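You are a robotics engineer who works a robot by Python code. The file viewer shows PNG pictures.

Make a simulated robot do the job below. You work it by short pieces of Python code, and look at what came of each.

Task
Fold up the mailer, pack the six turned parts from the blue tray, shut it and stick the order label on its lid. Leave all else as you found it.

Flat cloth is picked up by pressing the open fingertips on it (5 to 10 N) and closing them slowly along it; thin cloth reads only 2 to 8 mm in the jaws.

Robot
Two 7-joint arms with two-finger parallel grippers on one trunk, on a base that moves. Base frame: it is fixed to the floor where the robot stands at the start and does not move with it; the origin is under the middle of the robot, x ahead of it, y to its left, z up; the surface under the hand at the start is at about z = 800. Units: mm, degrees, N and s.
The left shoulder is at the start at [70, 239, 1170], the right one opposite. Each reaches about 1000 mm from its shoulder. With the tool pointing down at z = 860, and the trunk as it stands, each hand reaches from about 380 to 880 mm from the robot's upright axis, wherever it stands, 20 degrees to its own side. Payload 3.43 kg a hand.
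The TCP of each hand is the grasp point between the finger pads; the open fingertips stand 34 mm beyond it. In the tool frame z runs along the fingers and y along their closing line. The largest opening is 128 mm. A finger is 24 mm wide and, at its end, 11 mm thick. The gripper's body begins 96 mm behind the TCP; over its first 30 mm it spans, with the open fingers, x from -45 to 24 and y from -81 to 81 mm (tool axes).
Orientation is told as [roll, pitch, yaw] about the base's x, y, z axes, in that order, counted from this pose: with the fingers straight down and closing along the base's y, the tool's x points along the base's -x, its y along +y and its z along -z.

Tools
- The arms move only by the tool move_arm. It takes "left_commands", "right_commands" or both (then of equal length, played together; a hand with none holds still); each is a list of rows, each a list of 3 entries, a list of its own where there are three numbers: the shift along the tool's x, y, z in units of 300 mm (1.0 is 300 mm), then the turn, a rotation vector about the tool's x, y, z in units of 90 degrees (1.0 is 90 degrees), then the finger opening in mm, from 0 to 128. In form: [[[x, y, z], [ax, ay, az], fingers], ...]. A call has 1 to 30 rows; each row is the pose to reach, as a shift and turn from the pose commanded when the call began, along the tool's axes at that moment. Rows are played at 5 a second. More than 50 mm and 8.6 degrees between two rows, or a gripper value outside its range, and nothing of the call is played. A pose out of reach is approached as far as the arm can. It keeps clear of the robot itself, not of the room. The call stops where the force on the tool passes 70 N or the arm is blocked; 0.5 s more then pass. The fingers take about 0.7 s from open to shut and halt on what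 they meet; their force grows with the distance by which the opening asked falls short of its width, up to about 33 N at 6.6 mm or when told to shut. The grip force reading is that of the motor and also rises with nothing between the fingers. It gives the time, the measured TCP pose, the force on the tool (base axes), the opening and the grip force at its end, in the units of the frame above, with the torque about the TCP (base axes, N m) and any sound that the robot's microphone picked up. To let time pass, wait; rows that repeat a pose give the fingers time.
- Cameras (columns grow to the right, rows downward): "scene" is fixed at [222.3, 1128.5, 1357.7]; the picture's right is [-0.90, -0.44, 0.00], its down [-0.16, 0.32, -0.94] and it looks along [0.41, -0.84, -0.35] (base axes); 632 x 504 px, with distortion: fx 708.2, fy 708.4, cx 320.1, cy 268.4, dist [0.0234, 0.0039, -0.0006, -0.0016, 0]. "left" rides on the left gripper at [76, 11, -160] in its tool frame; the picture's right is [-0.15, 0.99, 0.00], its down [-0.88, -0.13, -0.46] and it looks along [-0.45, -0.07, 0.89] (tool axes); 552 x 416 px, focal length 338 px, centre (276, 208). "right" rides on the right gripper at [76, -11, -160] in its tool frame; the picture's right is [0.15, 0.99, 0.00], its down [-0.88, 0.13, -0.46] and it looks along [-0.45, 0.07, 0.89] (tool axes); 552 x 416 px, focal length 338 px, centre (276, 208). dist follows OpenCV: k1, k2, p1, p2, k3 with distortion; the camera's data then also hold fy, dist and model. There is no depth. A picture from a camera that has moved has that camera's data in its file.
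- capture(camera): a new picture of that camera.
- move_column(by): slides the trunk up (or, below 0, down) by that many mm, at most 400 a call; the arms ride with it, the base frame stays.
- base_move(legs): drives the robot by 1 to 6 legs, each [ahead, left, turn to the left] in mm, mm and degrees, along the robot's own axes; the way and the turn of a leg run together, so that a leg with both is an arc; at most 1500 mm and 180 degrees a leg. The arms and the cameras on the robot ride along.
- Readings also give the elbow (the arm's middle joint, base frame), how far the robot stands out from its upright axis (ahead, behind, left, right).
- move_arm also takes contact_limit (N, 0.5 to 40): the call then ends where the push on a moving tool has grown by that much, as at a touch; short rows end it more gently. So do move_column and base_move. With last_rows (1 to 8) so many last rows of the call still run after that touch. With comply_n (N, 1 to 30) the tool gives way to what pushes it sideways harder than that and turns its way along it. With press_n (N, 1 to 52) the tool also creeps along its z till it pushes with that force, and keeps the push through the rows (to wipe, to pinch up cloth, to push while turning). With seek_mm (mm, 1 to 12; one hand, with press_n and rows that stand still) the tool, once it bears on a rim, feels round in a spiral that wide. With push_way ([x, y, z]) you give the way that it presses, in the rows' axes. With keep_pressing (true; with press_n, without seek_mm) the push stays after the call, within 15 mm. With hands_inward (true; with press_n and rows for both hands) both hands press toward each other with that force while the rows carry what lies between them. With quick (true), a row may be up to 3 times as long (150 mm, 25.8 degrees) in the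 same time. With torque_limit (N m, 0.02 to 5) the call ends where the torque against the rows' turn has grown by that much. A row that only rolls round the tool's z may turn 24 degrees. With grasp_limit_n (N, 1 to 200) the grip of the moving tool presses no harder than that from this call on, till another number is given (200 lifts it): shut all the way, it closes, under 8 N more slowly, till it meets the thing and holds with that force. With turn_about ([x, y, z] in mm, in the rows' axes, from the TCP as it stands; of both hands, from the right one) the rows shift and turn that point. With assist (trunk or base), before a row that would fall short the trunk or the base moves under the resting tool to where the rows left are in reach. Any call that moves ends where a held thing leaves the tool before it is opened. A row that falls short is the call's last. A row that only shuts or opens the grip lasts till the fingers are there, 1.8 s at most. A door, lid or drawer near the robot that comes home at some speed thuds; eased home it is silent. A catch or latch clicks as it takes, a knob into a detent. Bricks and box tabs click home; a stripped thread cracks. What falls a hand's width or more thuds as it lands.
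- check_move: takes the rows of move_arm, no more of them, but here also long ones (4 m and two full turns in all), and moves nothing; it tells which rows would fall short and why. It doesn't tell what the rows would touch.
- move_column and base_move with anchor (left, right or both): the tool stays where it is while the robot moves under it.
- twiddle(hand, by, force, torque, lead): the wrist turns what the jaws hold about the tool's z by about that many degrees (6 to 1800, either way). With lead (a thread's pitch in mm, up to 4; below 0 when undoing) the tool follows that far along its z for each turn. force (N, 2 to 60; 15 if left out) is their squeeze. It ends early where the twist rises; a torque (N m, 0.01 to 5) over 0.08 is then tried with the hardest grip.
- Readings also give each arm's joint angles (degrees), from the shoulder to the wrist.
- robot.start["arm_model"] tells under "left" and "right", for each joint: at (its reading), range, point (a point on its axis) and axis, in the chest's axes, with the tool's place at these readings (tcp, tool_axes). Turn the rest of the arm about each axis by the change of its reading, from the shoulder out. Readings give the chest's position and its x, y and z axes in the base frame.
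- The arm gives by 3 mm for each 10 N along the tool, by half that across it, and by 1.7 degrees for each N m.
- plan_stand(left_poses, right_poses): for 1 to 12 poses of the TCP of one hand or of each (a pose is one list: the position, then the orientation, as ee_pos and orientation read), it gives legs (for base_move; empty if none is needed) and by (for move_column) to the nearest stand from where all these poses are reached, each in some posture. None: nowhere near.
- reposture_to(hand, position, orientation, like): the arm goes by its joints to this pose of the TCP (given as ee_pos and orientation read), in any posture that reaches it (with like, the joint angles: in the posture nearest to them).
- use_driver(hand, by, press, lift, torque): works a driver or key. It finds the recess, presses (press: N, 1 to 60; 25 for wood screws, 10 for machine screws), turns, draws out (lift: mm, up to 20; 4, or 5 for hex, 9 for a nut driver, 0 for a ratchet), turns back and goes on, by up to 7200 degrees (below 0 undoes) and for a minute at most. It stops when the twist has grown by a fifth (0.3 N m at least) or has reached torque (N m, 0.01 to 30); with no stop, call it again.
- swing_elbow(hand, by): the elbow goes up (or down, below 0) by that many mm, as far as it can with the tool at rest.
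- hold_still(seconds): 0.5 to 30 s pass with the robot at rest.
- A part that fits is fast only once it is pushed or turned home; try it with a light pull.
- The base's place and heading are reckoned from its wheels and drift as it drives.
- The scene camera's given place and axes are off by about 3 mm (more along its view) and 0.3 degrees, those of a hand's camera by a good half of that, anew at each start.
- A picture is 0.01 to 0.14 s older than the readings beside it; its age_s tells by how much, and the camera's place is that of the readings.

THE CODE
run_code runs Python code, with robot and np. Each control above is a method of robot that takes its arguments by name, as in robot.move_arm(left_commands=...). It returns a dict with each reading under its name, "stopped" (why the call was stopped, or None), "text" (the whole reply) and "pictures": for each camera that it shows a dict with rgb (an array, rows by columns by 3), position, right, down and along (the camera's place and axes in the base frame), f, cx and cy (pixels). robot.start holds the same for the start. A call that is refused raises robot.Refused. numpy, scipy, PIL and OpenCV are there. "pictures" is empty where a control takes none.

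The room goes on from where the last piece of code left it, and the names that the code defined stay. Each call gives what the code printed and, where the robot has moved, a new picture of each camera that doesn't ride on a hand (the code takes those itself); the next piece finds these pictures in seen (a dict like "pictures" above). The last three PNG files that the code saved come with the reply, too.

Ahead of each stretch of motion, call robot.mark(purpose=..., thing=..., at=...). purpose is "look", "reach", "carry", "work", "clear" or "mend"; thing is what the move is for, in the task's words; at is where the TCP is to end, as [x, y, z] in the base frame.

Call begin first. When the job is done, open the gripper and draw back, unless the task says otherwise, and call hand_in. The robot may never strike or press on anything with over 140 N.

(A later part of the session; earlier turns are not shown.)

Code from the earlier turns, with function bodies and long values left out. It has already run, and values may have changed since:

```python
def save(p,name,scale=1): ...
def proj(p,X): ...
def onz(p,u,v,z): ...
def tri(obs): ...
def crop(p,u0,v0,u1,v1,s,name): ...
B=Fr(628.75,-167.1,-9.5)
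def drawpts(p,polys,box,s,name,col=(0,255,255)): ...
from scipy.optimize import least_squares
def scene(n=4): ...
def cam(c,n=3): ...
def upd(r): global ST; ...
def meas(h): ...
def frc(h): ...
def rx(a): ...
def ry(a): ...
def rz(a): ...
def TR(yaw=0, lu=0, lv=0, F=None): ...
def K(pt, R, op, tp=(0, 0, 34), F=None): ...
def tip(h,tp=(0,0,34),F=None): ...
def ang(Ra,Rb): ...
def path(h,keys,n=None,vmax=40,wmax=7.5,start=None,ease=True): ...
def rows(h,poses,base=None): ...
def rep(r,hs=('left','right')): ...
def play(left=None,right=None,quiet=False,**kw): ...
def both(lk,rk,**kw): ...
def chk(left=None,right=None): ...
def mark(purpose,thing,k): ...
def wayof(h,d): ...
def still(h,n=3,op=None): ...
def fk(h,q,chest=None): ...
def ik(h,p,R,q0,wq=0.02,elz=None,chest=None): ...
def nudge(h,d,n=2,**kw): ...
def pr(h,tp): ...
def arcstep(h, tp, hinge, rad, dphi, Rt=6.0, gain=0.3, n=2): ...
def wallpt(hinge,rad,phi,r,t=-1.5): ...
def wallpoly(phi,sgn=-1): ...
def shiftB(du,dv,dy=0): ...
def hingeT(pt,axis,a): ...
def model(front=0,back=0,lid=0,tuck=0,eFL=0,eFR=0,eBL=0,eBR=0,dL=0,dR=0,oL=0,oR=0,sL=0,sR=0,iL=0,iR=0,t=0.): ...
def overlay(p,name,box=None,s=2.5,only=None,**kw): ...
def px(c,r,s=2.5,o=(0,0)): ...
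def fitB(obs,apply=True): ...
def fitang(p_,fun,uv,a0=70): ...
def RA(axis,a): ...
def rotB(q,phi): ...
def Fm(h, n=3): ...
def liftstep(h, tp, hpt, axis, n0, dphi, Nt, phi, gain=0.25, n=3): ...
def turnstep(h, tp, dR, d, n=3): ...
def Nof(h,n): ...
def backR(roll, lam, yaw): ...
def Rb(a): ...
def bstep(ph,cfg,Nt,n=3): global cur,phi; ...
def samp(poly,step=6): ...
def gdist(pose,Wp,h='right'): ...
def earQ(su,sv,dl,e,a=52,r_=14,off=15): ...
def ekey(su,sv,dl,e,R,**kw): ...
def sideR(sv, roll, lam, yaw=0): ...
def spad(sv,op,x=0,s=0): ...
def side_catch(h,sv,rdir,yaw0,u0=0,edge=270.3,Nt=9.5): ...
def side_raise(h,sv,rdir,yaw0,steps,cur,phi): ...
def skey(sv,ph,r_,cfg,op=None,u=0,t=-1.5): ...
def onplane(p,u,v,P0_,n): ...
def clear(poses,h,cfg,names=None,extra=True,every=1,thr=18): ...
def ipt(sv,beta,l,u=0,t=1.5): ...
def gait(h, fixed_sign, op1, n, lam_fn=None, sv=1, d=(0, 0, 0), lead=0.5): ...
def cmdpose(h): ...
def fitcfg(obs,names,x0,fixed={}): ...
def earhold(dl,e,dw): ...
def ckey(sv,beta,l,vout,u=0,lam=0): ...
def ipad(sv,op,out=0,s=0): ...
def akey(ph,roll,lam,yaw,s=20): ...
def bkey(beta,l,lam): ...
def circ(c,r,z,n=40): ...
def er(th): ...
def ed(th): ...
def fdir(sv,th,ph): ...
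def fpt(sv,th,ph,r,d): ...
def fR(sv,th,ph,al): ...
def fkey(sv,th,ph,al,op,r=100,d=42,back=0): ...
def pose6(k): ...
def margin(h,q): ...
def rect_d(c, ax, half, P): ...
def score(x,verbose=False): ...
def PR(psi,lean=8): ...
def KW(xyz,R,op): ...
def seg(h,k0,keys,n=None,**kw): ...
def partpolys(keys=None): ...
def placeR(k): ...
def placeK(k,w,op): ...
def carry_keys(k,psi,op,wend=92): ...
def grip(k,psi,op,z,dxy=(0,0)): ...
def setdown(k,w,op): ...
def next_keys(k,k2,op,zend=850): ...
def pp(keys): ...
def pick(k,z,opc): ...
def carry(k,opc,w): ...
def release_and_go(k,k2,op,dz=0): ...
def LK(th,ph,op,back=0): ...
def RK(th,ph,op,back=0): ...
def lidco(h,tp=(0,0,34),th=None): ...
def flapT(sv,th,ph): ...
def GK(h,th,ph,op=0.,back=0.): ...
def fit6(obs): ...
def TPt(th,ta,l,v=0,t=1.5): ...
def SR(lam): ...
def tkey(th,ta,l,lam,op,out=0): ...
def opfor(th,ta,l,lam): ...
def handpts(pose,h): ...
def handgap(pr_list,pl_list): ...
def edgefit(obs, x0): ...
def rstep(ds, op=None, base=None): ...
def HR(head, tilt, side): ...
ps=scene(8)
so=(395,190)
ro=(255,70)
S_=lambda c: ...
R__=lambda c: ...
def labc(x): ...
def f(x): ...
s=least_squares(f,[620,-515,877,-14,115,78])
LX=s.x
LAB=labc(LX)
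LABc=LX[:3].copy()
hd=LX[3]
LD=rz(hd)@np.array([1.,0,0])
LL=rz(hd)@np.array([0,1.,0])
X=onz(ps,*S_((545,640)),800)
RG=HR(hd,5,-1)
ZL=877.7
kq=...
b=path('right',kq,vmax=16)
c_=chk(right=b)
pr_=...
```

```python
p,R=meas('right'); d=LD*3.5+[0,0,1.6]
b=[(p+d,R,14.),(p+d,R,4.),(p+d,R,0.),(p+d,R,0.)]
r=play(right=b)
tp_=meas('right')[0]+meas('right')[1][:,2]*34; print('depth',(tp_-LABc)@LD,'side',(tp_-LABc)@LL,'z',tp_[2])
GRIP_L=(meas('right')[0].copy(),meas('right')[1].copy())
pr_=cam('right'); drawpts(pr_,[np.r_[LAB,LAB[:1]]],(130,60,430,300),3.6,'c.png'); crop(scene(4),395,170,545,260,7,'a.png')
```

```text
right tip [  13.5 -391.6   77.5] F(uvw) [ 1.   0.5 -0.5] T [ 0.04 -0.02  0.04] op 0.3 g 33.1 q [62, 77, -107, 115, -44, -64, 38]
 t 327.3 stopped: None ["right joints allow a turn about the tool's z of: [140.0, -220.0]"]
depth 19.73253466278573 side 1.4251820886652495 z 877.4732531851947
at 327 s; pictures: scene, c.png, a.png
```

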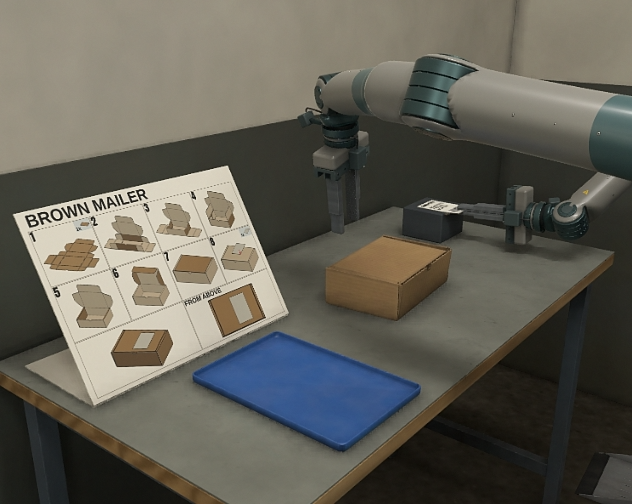

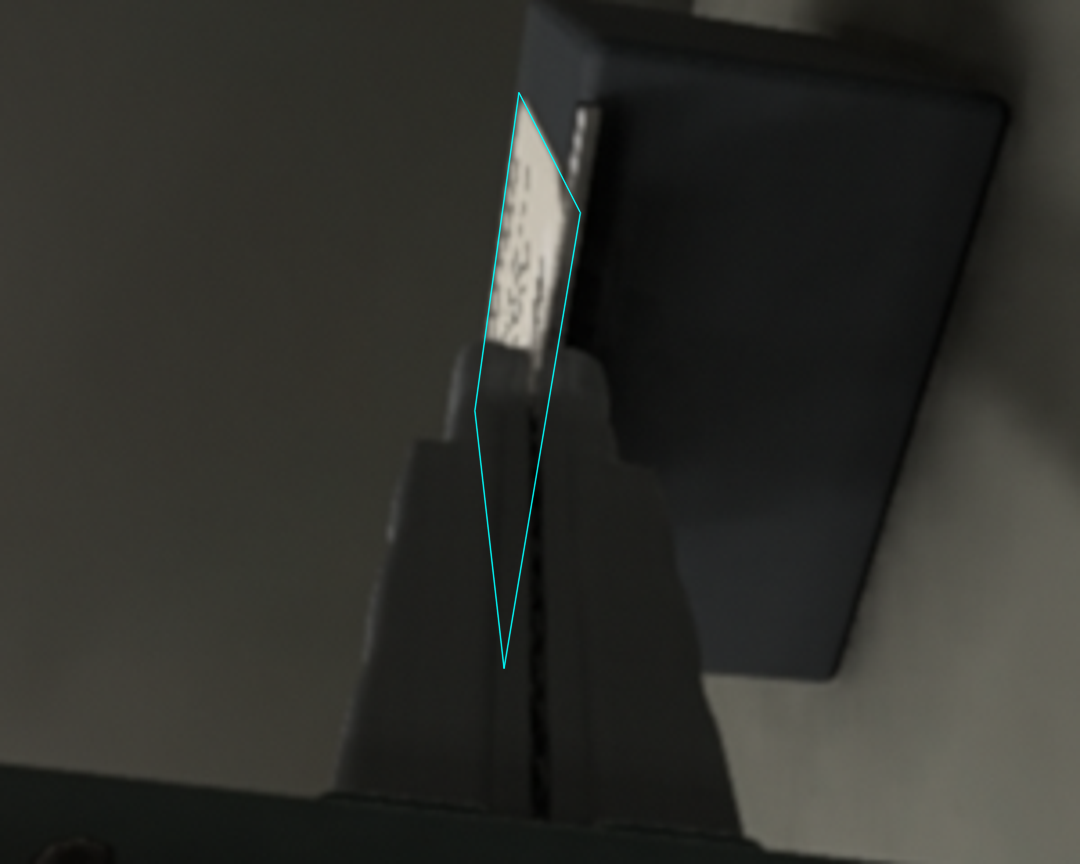

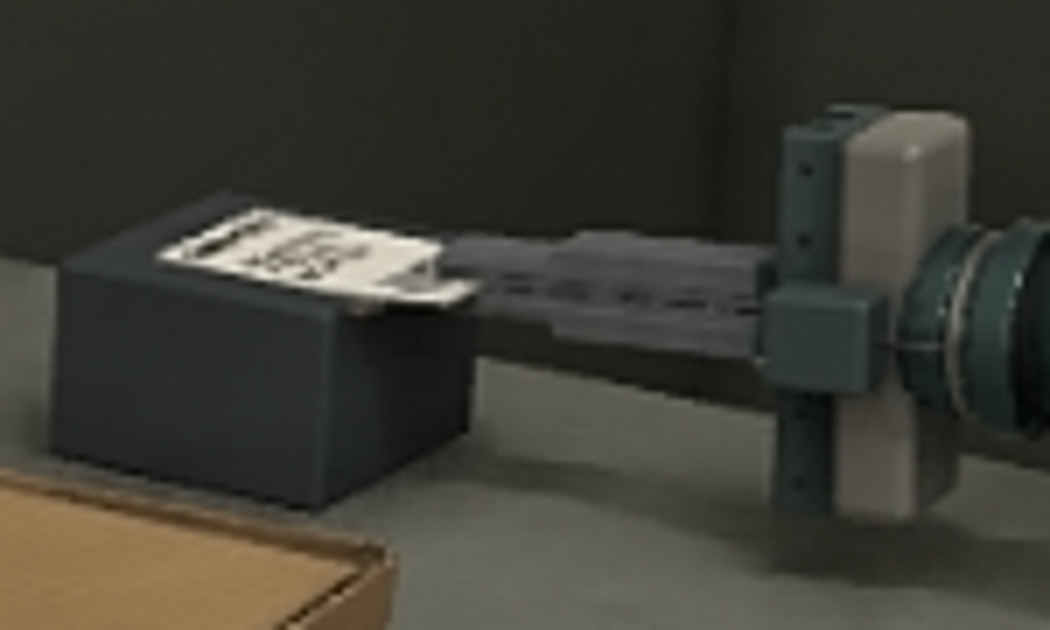

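```python
p,R=meas('right')
b=[(p+LD*dl+[0,0,dz],R,0.) for dl,dz in [(0,4),(0.5,10),(1,17),(2,24),(3,30)]]
mark('carry','order label',KW(B.W([-39,-19.5,90]),HR(B.yaw,12,-1),0))
r=play(right=b,contact_limit=5)
pr_=cam('right'); drawpts(pr_,[np.r_[LAB,LAB[:1]]],(130,60,430,300),3.6,'c.png'); crop(scene(4),395,160,545,250,7,'a.png')
```

```text
right tip [  16.9 -394.6  109.4] F(uvw) [-0.   0.2  0.1] T [ 0.03 -0.03 -0.01] op 0.3 g 33.2 q [64, 79, -105, 118, -40, -62, 34]
 t 329.2 stopped: None ["right joints allow a turn about the tool's z of: [140.0, -210.0]"]
at 329 s; pictures: scene, c.png, a.png
```

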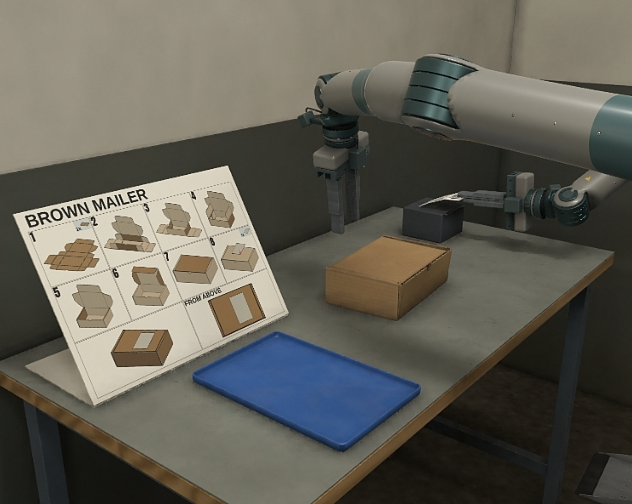

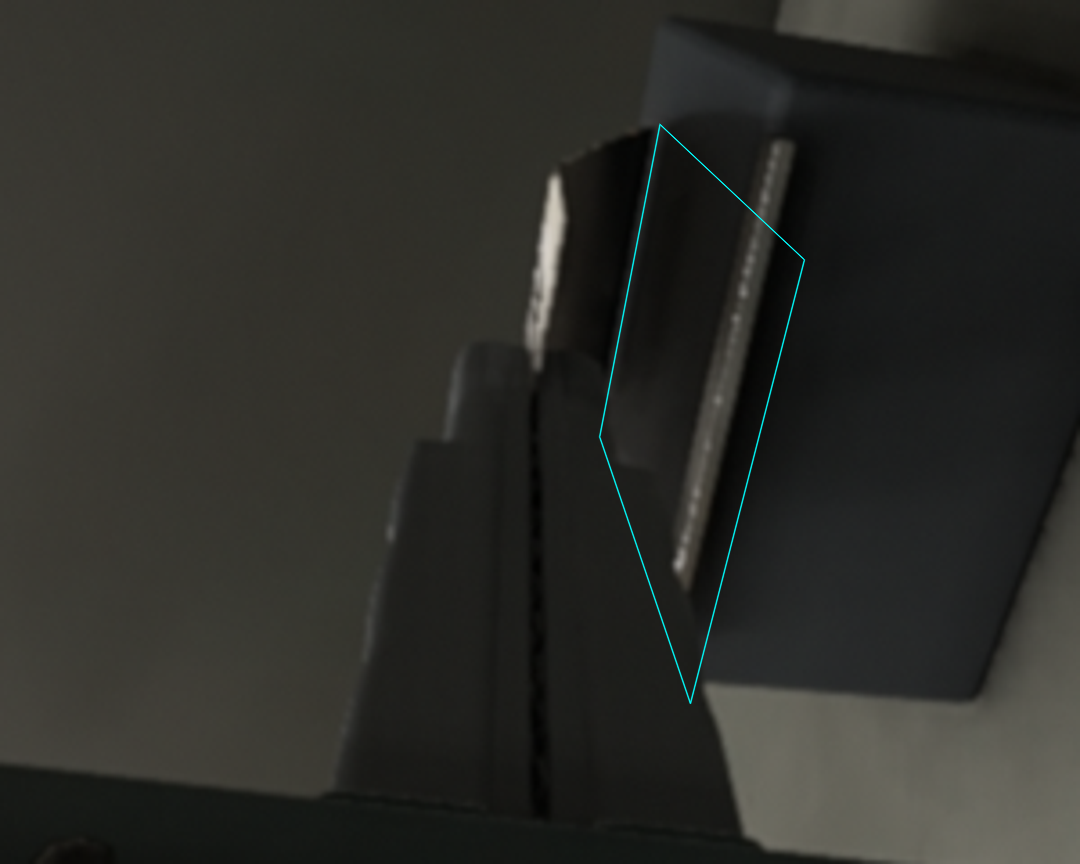

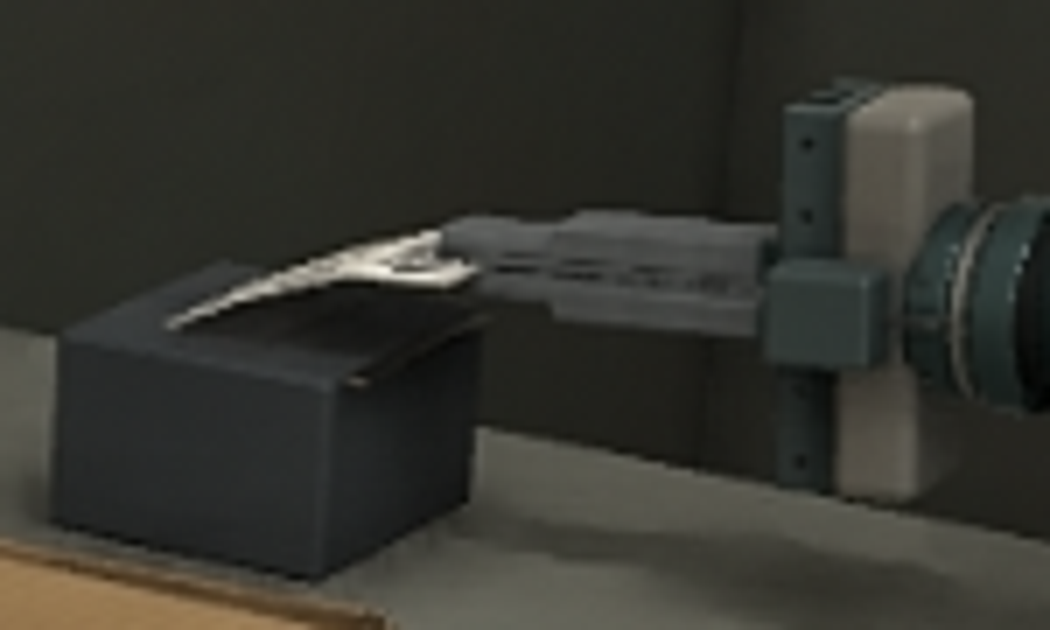

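```python
RP_=HR(B.yaw,8,-1)
p,R=meas('right'); t0=p+R[:,2]*34
kq=[KW(t0+[-3,3,38],RG,0),KW([632,-420,968],HR(hd+1,6,-1),0),KW(B.W([-36,-90,166]),HR(B.yaw,8,-1),0),KW(B.W([-30,-18,152]),RP_,0)]
b=path('right',kq,vmax=30); c_=chk(right=b); print(len(b),handgap(b,[(*meas('left'),48.)]*len(b)))
if 'every row' in c_['text']:
    r=play(right=b)
    pr_=cam('right'); pl_=cam('left'); ps=scene(6)
    save(pr_,'c.png',2); save(pl_,'b.png',2); crop(ps,315,185,485,330,6.5,'a.png')
```

```text
every row is in reach
15 (98, 'fm')
right tip [-30.1 -17.3 156.7] F(uvw) [ 0.1 -0.2  0.7] T [0.   0.06 0.  ] op 0.3 g 32.7 q [68, 34, -100, 134, -20, -108, 6]
 t 333.4 stopped: None ["right joints allow a turn about the tool's z of: [240.0, -230.0]"]
at 333 s; pictures: scene, c.png, b.png, a.png
```

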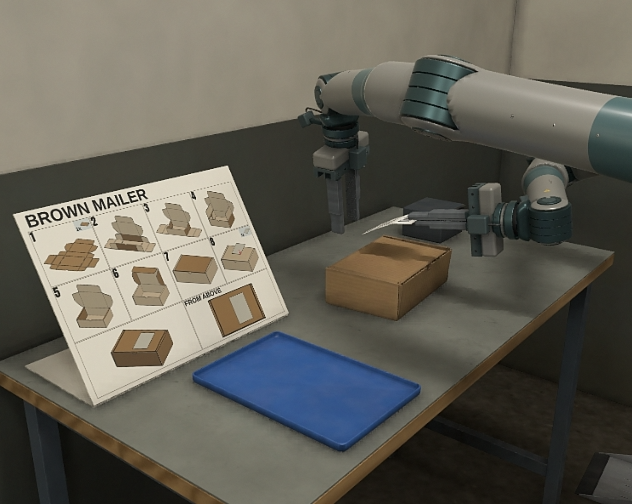

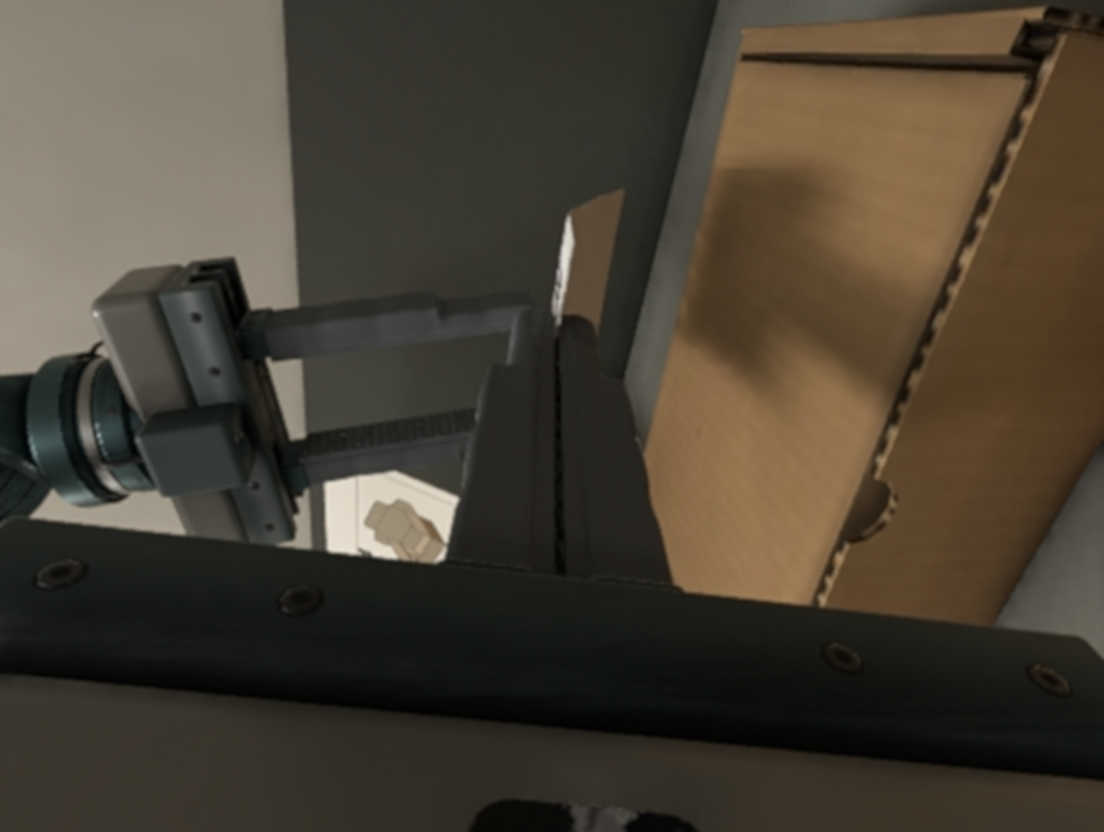

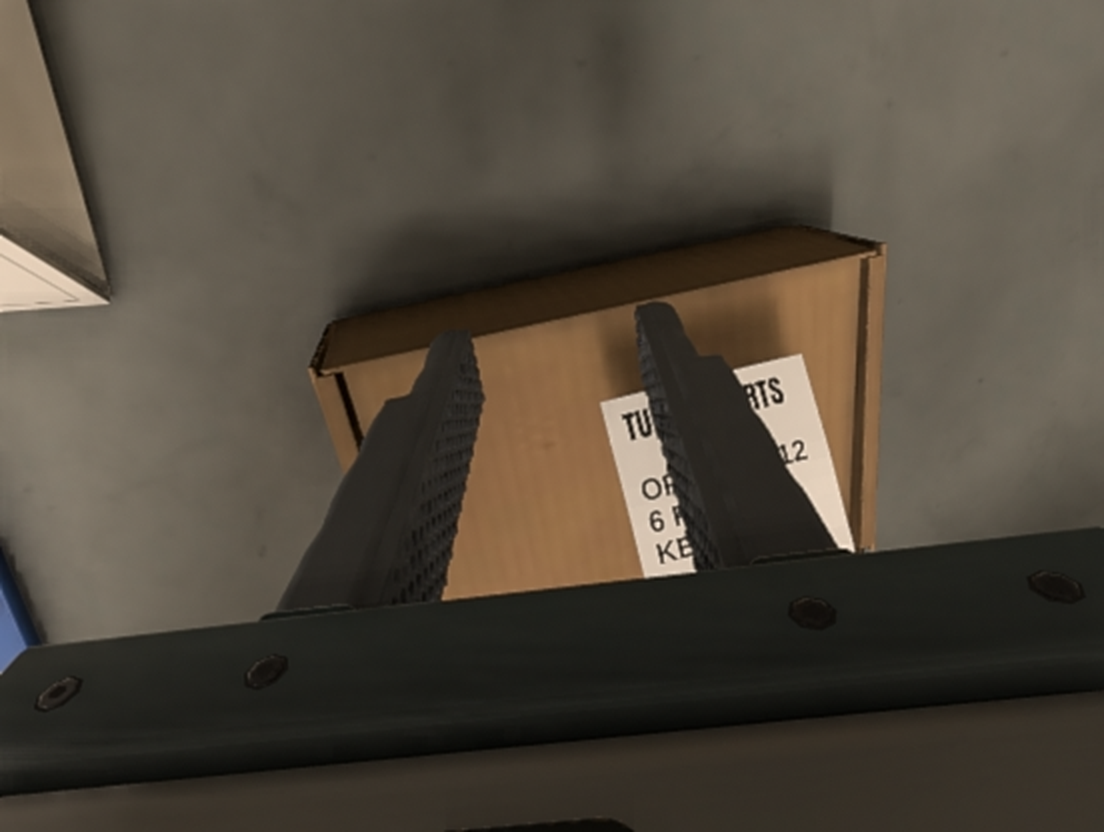

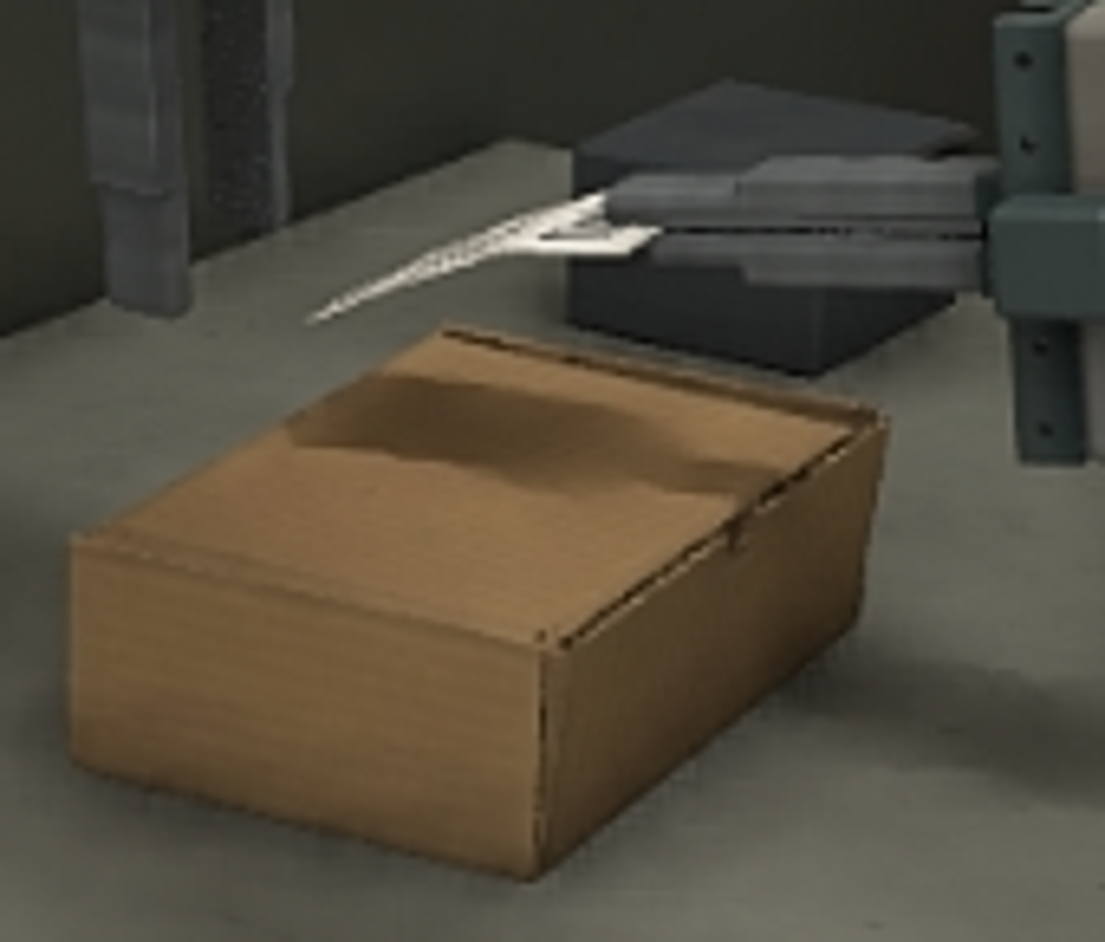

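```python
so=(315,185)
XL,e=tri([(pl_,*px(600,403,2)),(ps,*px(303,323,6.5,so))]); print('far L',B.L(XL).round(1),e)
XR,e=tri([(pl_,*px(802,354,2)),(pr_,*px(625,189,2))]); print('far R',B.L(XR).round(1),e)
print(np.linalg.norm(XL-XR), tip('right').round(1), B.R.T@meas('right')[1][:,2], B.R.T@meas('right')[1][:,0])
for z in (913,916,919): print(z,B.L(onz(pl_,*px(600,403,2),z)).round(1),B.L(onz(pl_,*px(802,354,2),z)).round(1))
crop(pr_,360,0,552,320,3.6,'c.png')
```

```text
far L [ 56.1  20.  118. ] [array([-0.2, -0.1]), array([ 0.1, -0. ])]
far R [ 57.3 -55.5 119.2] [array([-1.3,  0.3]), array([-0.3, -1.1])]
75.5102523701752 [-30.1 -17.3 156.7] [ 0.98874443  0.00486876 -0.14953512] [ 0.00466017 -0.99998762 -0.00174533]
913 [ 53.8  18.8 113. ] [ 54.7 -60.1 113. ]
916 [ 55.1  19.4 116. ] [ 56.  -58.4 116. ]
919 [ 56.5  20.1 119. ] [ 57.3 -56.6 119. ]
at 333 s; pictures: c.png
```

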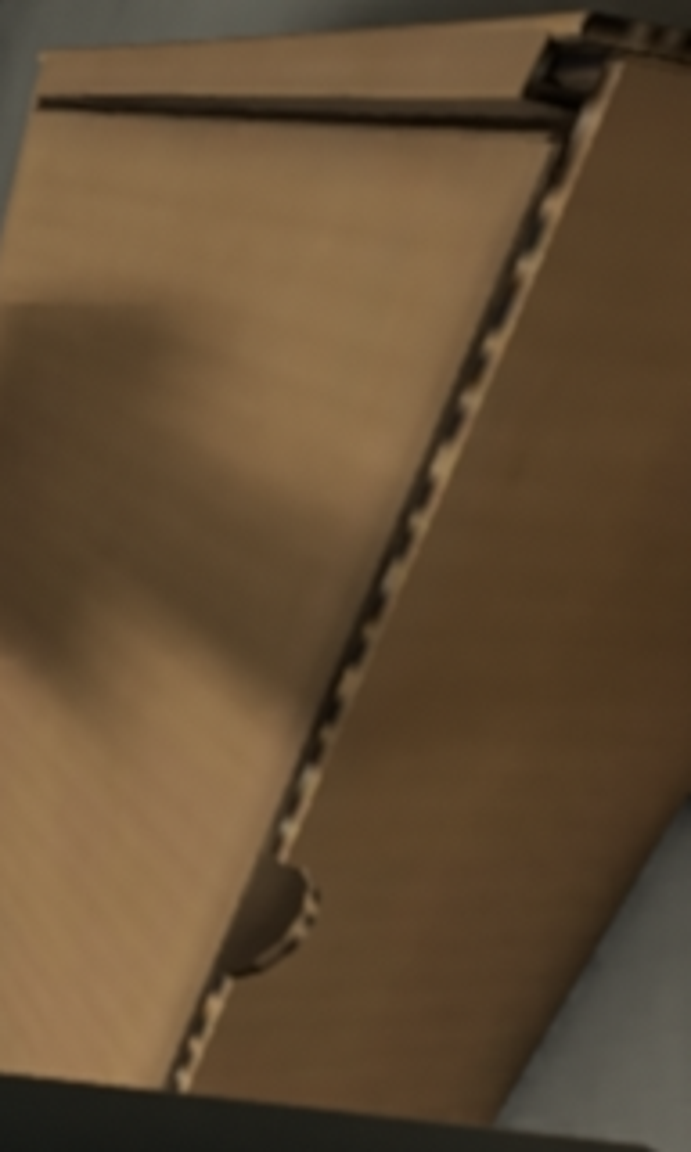

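```python
VTL=-18.4
kq=[((-29.5,VTL,143),8.6),((-29.3,VTL,127),8.6),((-29.3,VTL,115),8.6),((-33,VTL,106),9.5),((-35.8,VTL,98),10.8),((-37.5,VTL,92.5),12),((-38,VTL,90),12)]
b=[KW(B.W(q_),HR(B.yaw,t_,-1),0) for q_,t_ in kq]
pL=(*meas('left'),48.)
a=[pL,pL]+path('left',[K((44,-19.5,108),TR(180,-2,0),44)],5)
c_=chk(left=a,right=b); print(handgap(b,a))
if 'every row' in c_['text']:
    r=play(left=a,right=b)
    pr_=cam('right'); pl_=cam('left'); ps=scene(6)
    TGT=B.W([[57.5,19.2,76],[57.5,-58.2,76],[-59,-58.2,73],[-59,19.2,73],[57.5,19.2,76]])
    save(pr_,'c.png',2); drawpts(pl_,[TGT],(0,0,552,416),2,'b.png'); drawpts(ps,[TGT],(315,185,485,330),6.5,'a.png')
```

```text
every row is in reach
(68, 'fm')
left tip [ 45.4 -20.7 106.8] F(uvw) [-0.5  0.5 -0.5] T [0.01 0.01 0.03] op 44.4 g 0.1 q [99, -16, -115, 40, -65, 78, 46]
right tip [-37.9 -17.7  85.6] F(uvw) [-0.1  1.   0.2] T [ 0.02  0.01 -0.01] op 0.3 g 32.7 q [62, 33, -103, 129, -23, -106, 9]
 t 335.7 stopped: None ["left joints allow a turn about the tool's z of: [210.0, -130.0]", "right joints allow a turn about the tool's z of: [240.0, -230.0]"]
at 336 s; pictures: scene, c.png, b.png, a.png
```

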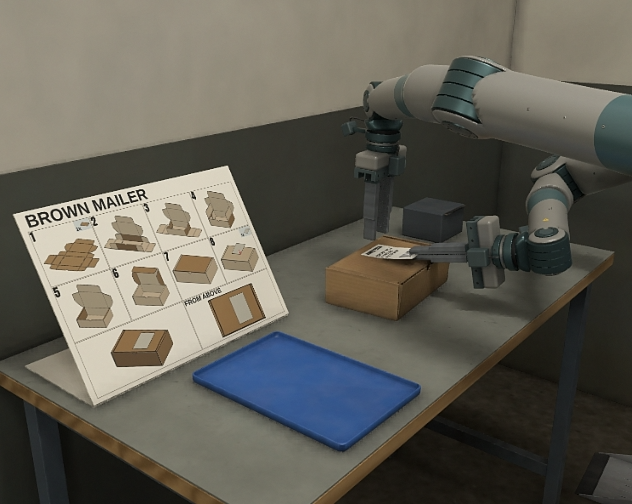

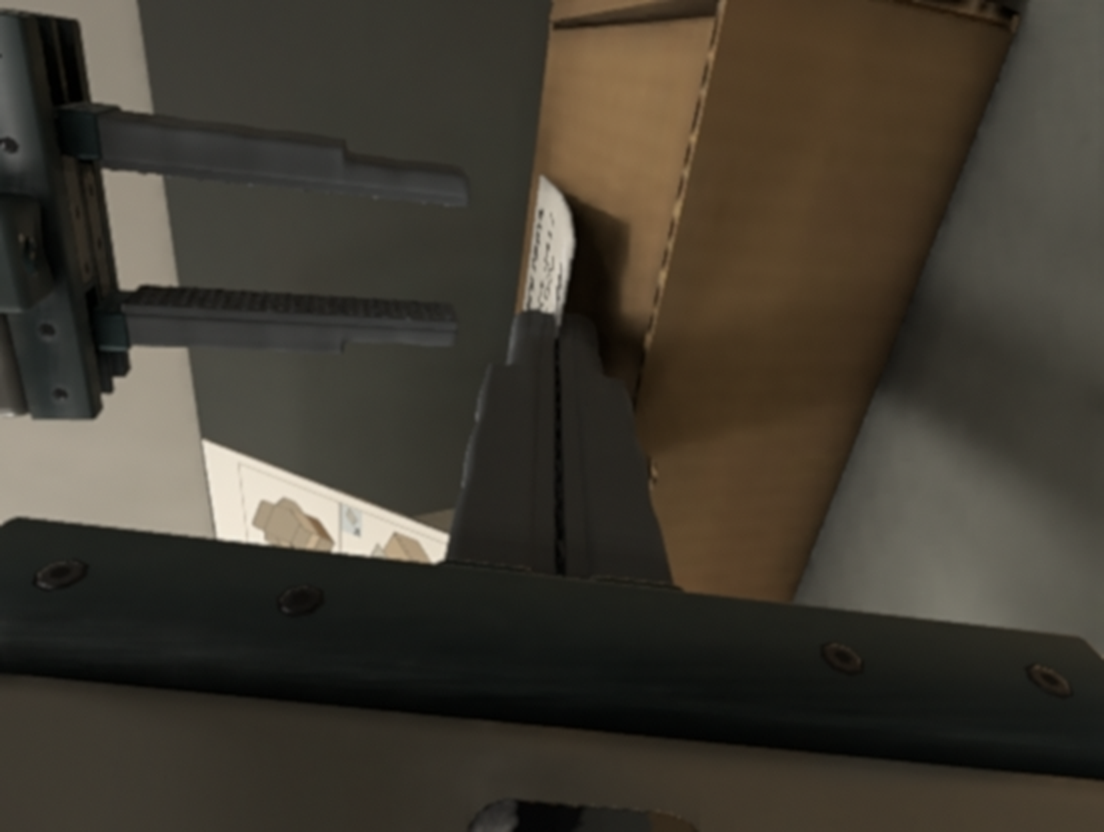

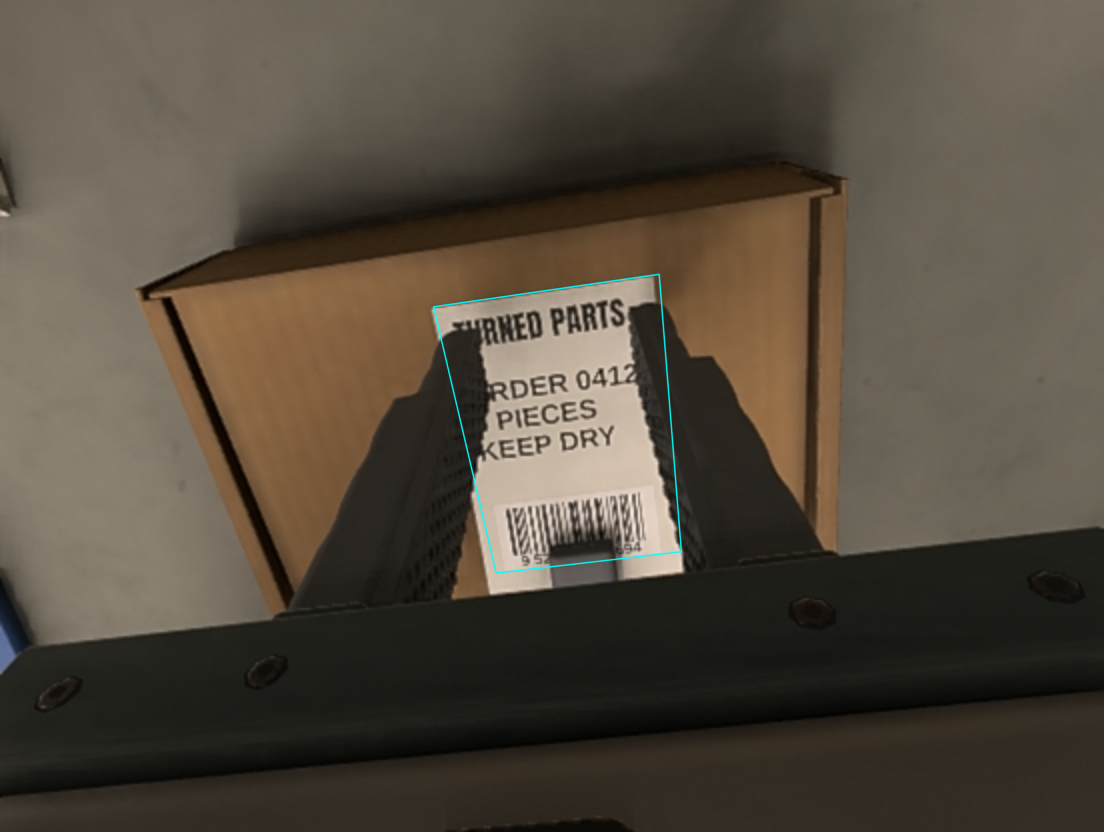

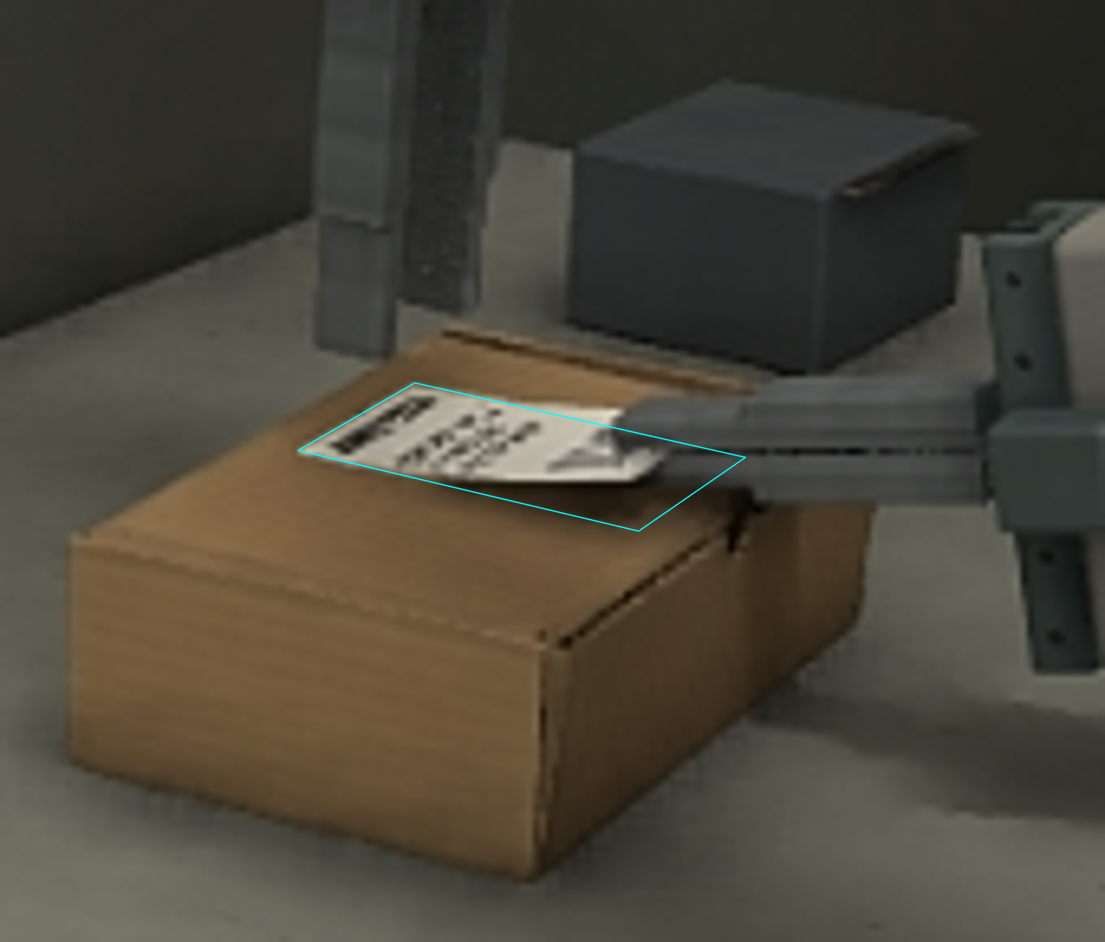

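```python
RV=TR(180,0,0)
a=[K((45,-19.5,w_),RV,44) for w_ in (98,86,79)]
mark('work','order label',K((45,-19.5,75),RV,44))
r=play(left=a)
r=robot.move_arm(left_commands=[[[0,0,0],[0,0,0],44]]*3,press_n=8,keep_pressing=True); upd(r); rep(r)
pl_=cam('left'); drawpts(pl_,[TGT],(0,0,552,416),2,'b.png'); crop(scene(3),315,185,485,330,6.5,'a.png')
```

```text
left tip [ 44.1 -18.2  78.9] F(uvw) [-0.6  0.4  0.4] T [-0.02  0.01  0.01] op 44.4 g 0.1 q [95, -18, -115, 35, -65, 79, 42]
 t 336.8 stopped: None ["left joints allow a turn about the tool's z of: [210.0, -130.0]"]
left tip [ 43.8 -17.4  76.2] F(uvw) [-1.5 -0.1  9.4] T [ 0.06 -0.04 -0.06] op 44.4 g 0.1 q [95, -18, -115, 34, -65, 79, 42]
right tip [-37.7 -17.8  85.9] F(uvw) [ 3.1 -0.5 -1. ] T [-0.05 -0.03  0.01] op 0.3 g 32.7 q [62, 33, -103, 129, -22, -106, 9]
 t 337.6 stopped: None ["left joints allow a turn about the tool's z of: [210.0, -130.0]"]
at 338 s; pictures: scene, b.png, a.png
```

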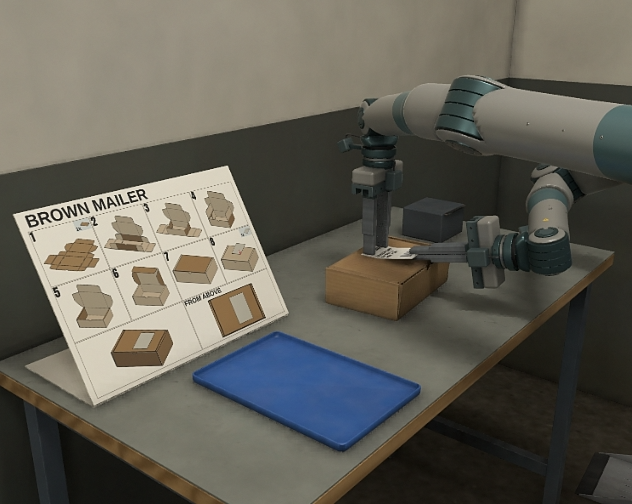

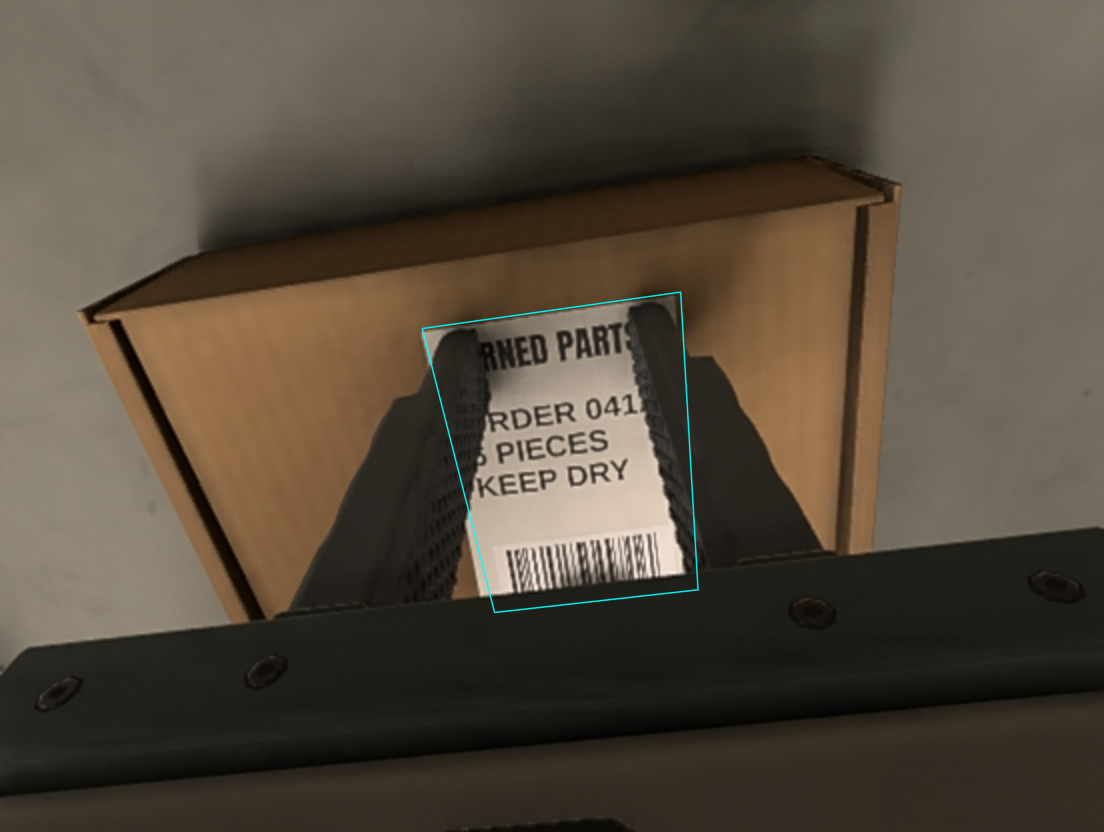

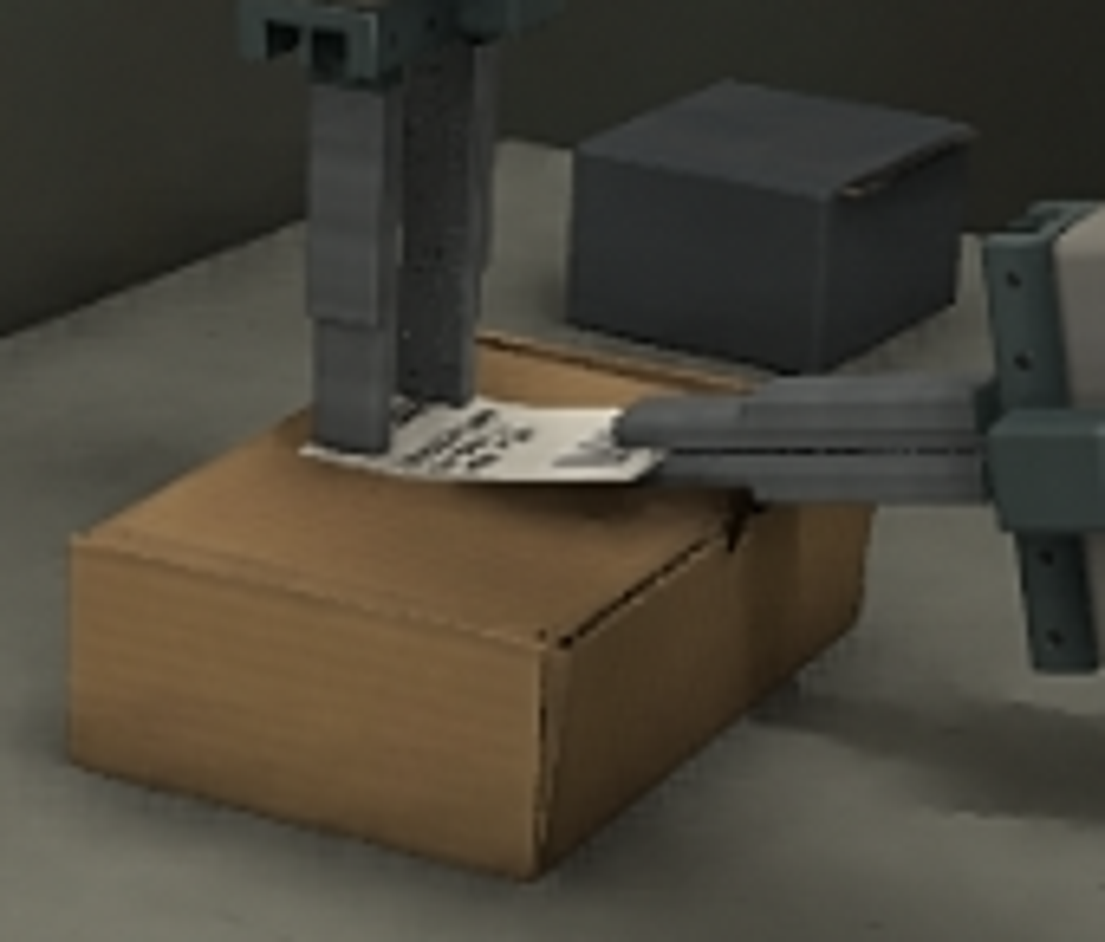

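```python
p,R=meas('right'); up=-R[:,1] if R[2,1]<0 else R[:,1]
k0=(p+up*4.5,R,9.)
ks=[(k0[0]-R[:,2]*30,R,9.),(k0[0]-R[:,2]*40+B.R@np.array([0,-45,18.]),R,24.),(k0[0]+B.R@np.array([-42,-215,85.]),rz(4)@R,60.)]
b=[k0,k0,(k0[0]-R[:,2]*12,R,9.)]+path('right',ks,start=(k0[0]-R[:,2]*12,R,9.),vmax=30)
c_=chk(right=b)
if 'every row' in c_['text']:
    mark('clear','order label',b[-1])
    r=play(right=b); rep(r,['left'])
    pl_=cam('left'); drawpts(pl_,[TGT],(0,0,552,416),2,'b.png'); drawpts(scene(4),[TGT],(315,185,485,330),6.5,'a.png')
```

```text
right hand would fall short: row 9, 10, 11, 12, 13 (row 9: joint 4 at its end (1 is at the shoulder); short by 28.0 mm and 1.0 degrees; the last pose is in reach with the trunk moved by 50.0 mm; with assist the robot looks for a place from which the rows are in reach)
at 338 s; pictures: scene
```

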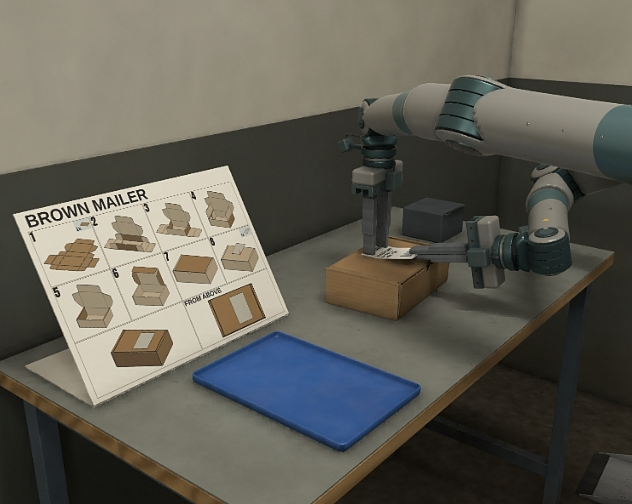

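```python
ks=[(k0[0]-R[:,2]*30,R,9.),(k0[0]-R[:,2]*35+B.R@np.array([0,-45,14.]),R,24.),(k0[0]+B.R@np.array([-8,-150,40.]),rz(5)@R,44.),(k0[0]+B.R@np.array([5,-245,55.]),rz(9)@R,60.)]
b=[k0,k0,(k0[0]-R[:,2]*12,R,9.)]+path('right',ks,start=(k0[0]-R[:,2]*12,R,9.),vmax=30)
c_=chk(right=b)
if 'every row' in c_['text']:
    mark('clear','order label',b[-1])
    r=play(right=b); rep(r,['left'])
    pl_=cam('left'); drawpts(pl_,[TGT],(0,0,552,416),2,'b.png'); drawpts(scene(4),[TGT],(315,185,485,330),6.5,'a.png')
```

```text
every row is in reach
right tip [ -31.6 -258.7  144.7] F(uvw) [ 0.1  0.4 -0.3] T [-0.    0.03  0.04] op 60.2 g 0.1 q [64, 79, -98, 135, -27, -58, 15]
 t 341.3 stopped: None ["right joints allow a turn about the tool's z of: [160.0, -200.0]"]
left tip [ 43.7 -17.5  76.1] F(uvw) [-2.2  0.5  9.5] T [-0.   -0.07 -0.02] op 44.4 g 0.1 q [95, -18, -115, 34, -65, 79, 42]
 t 341.3 stopped: None ["right joints allow a turn about the tool's z of: [160.0, -200.0]"]
at 341 s; pictures: scene, b.png, a.png
```

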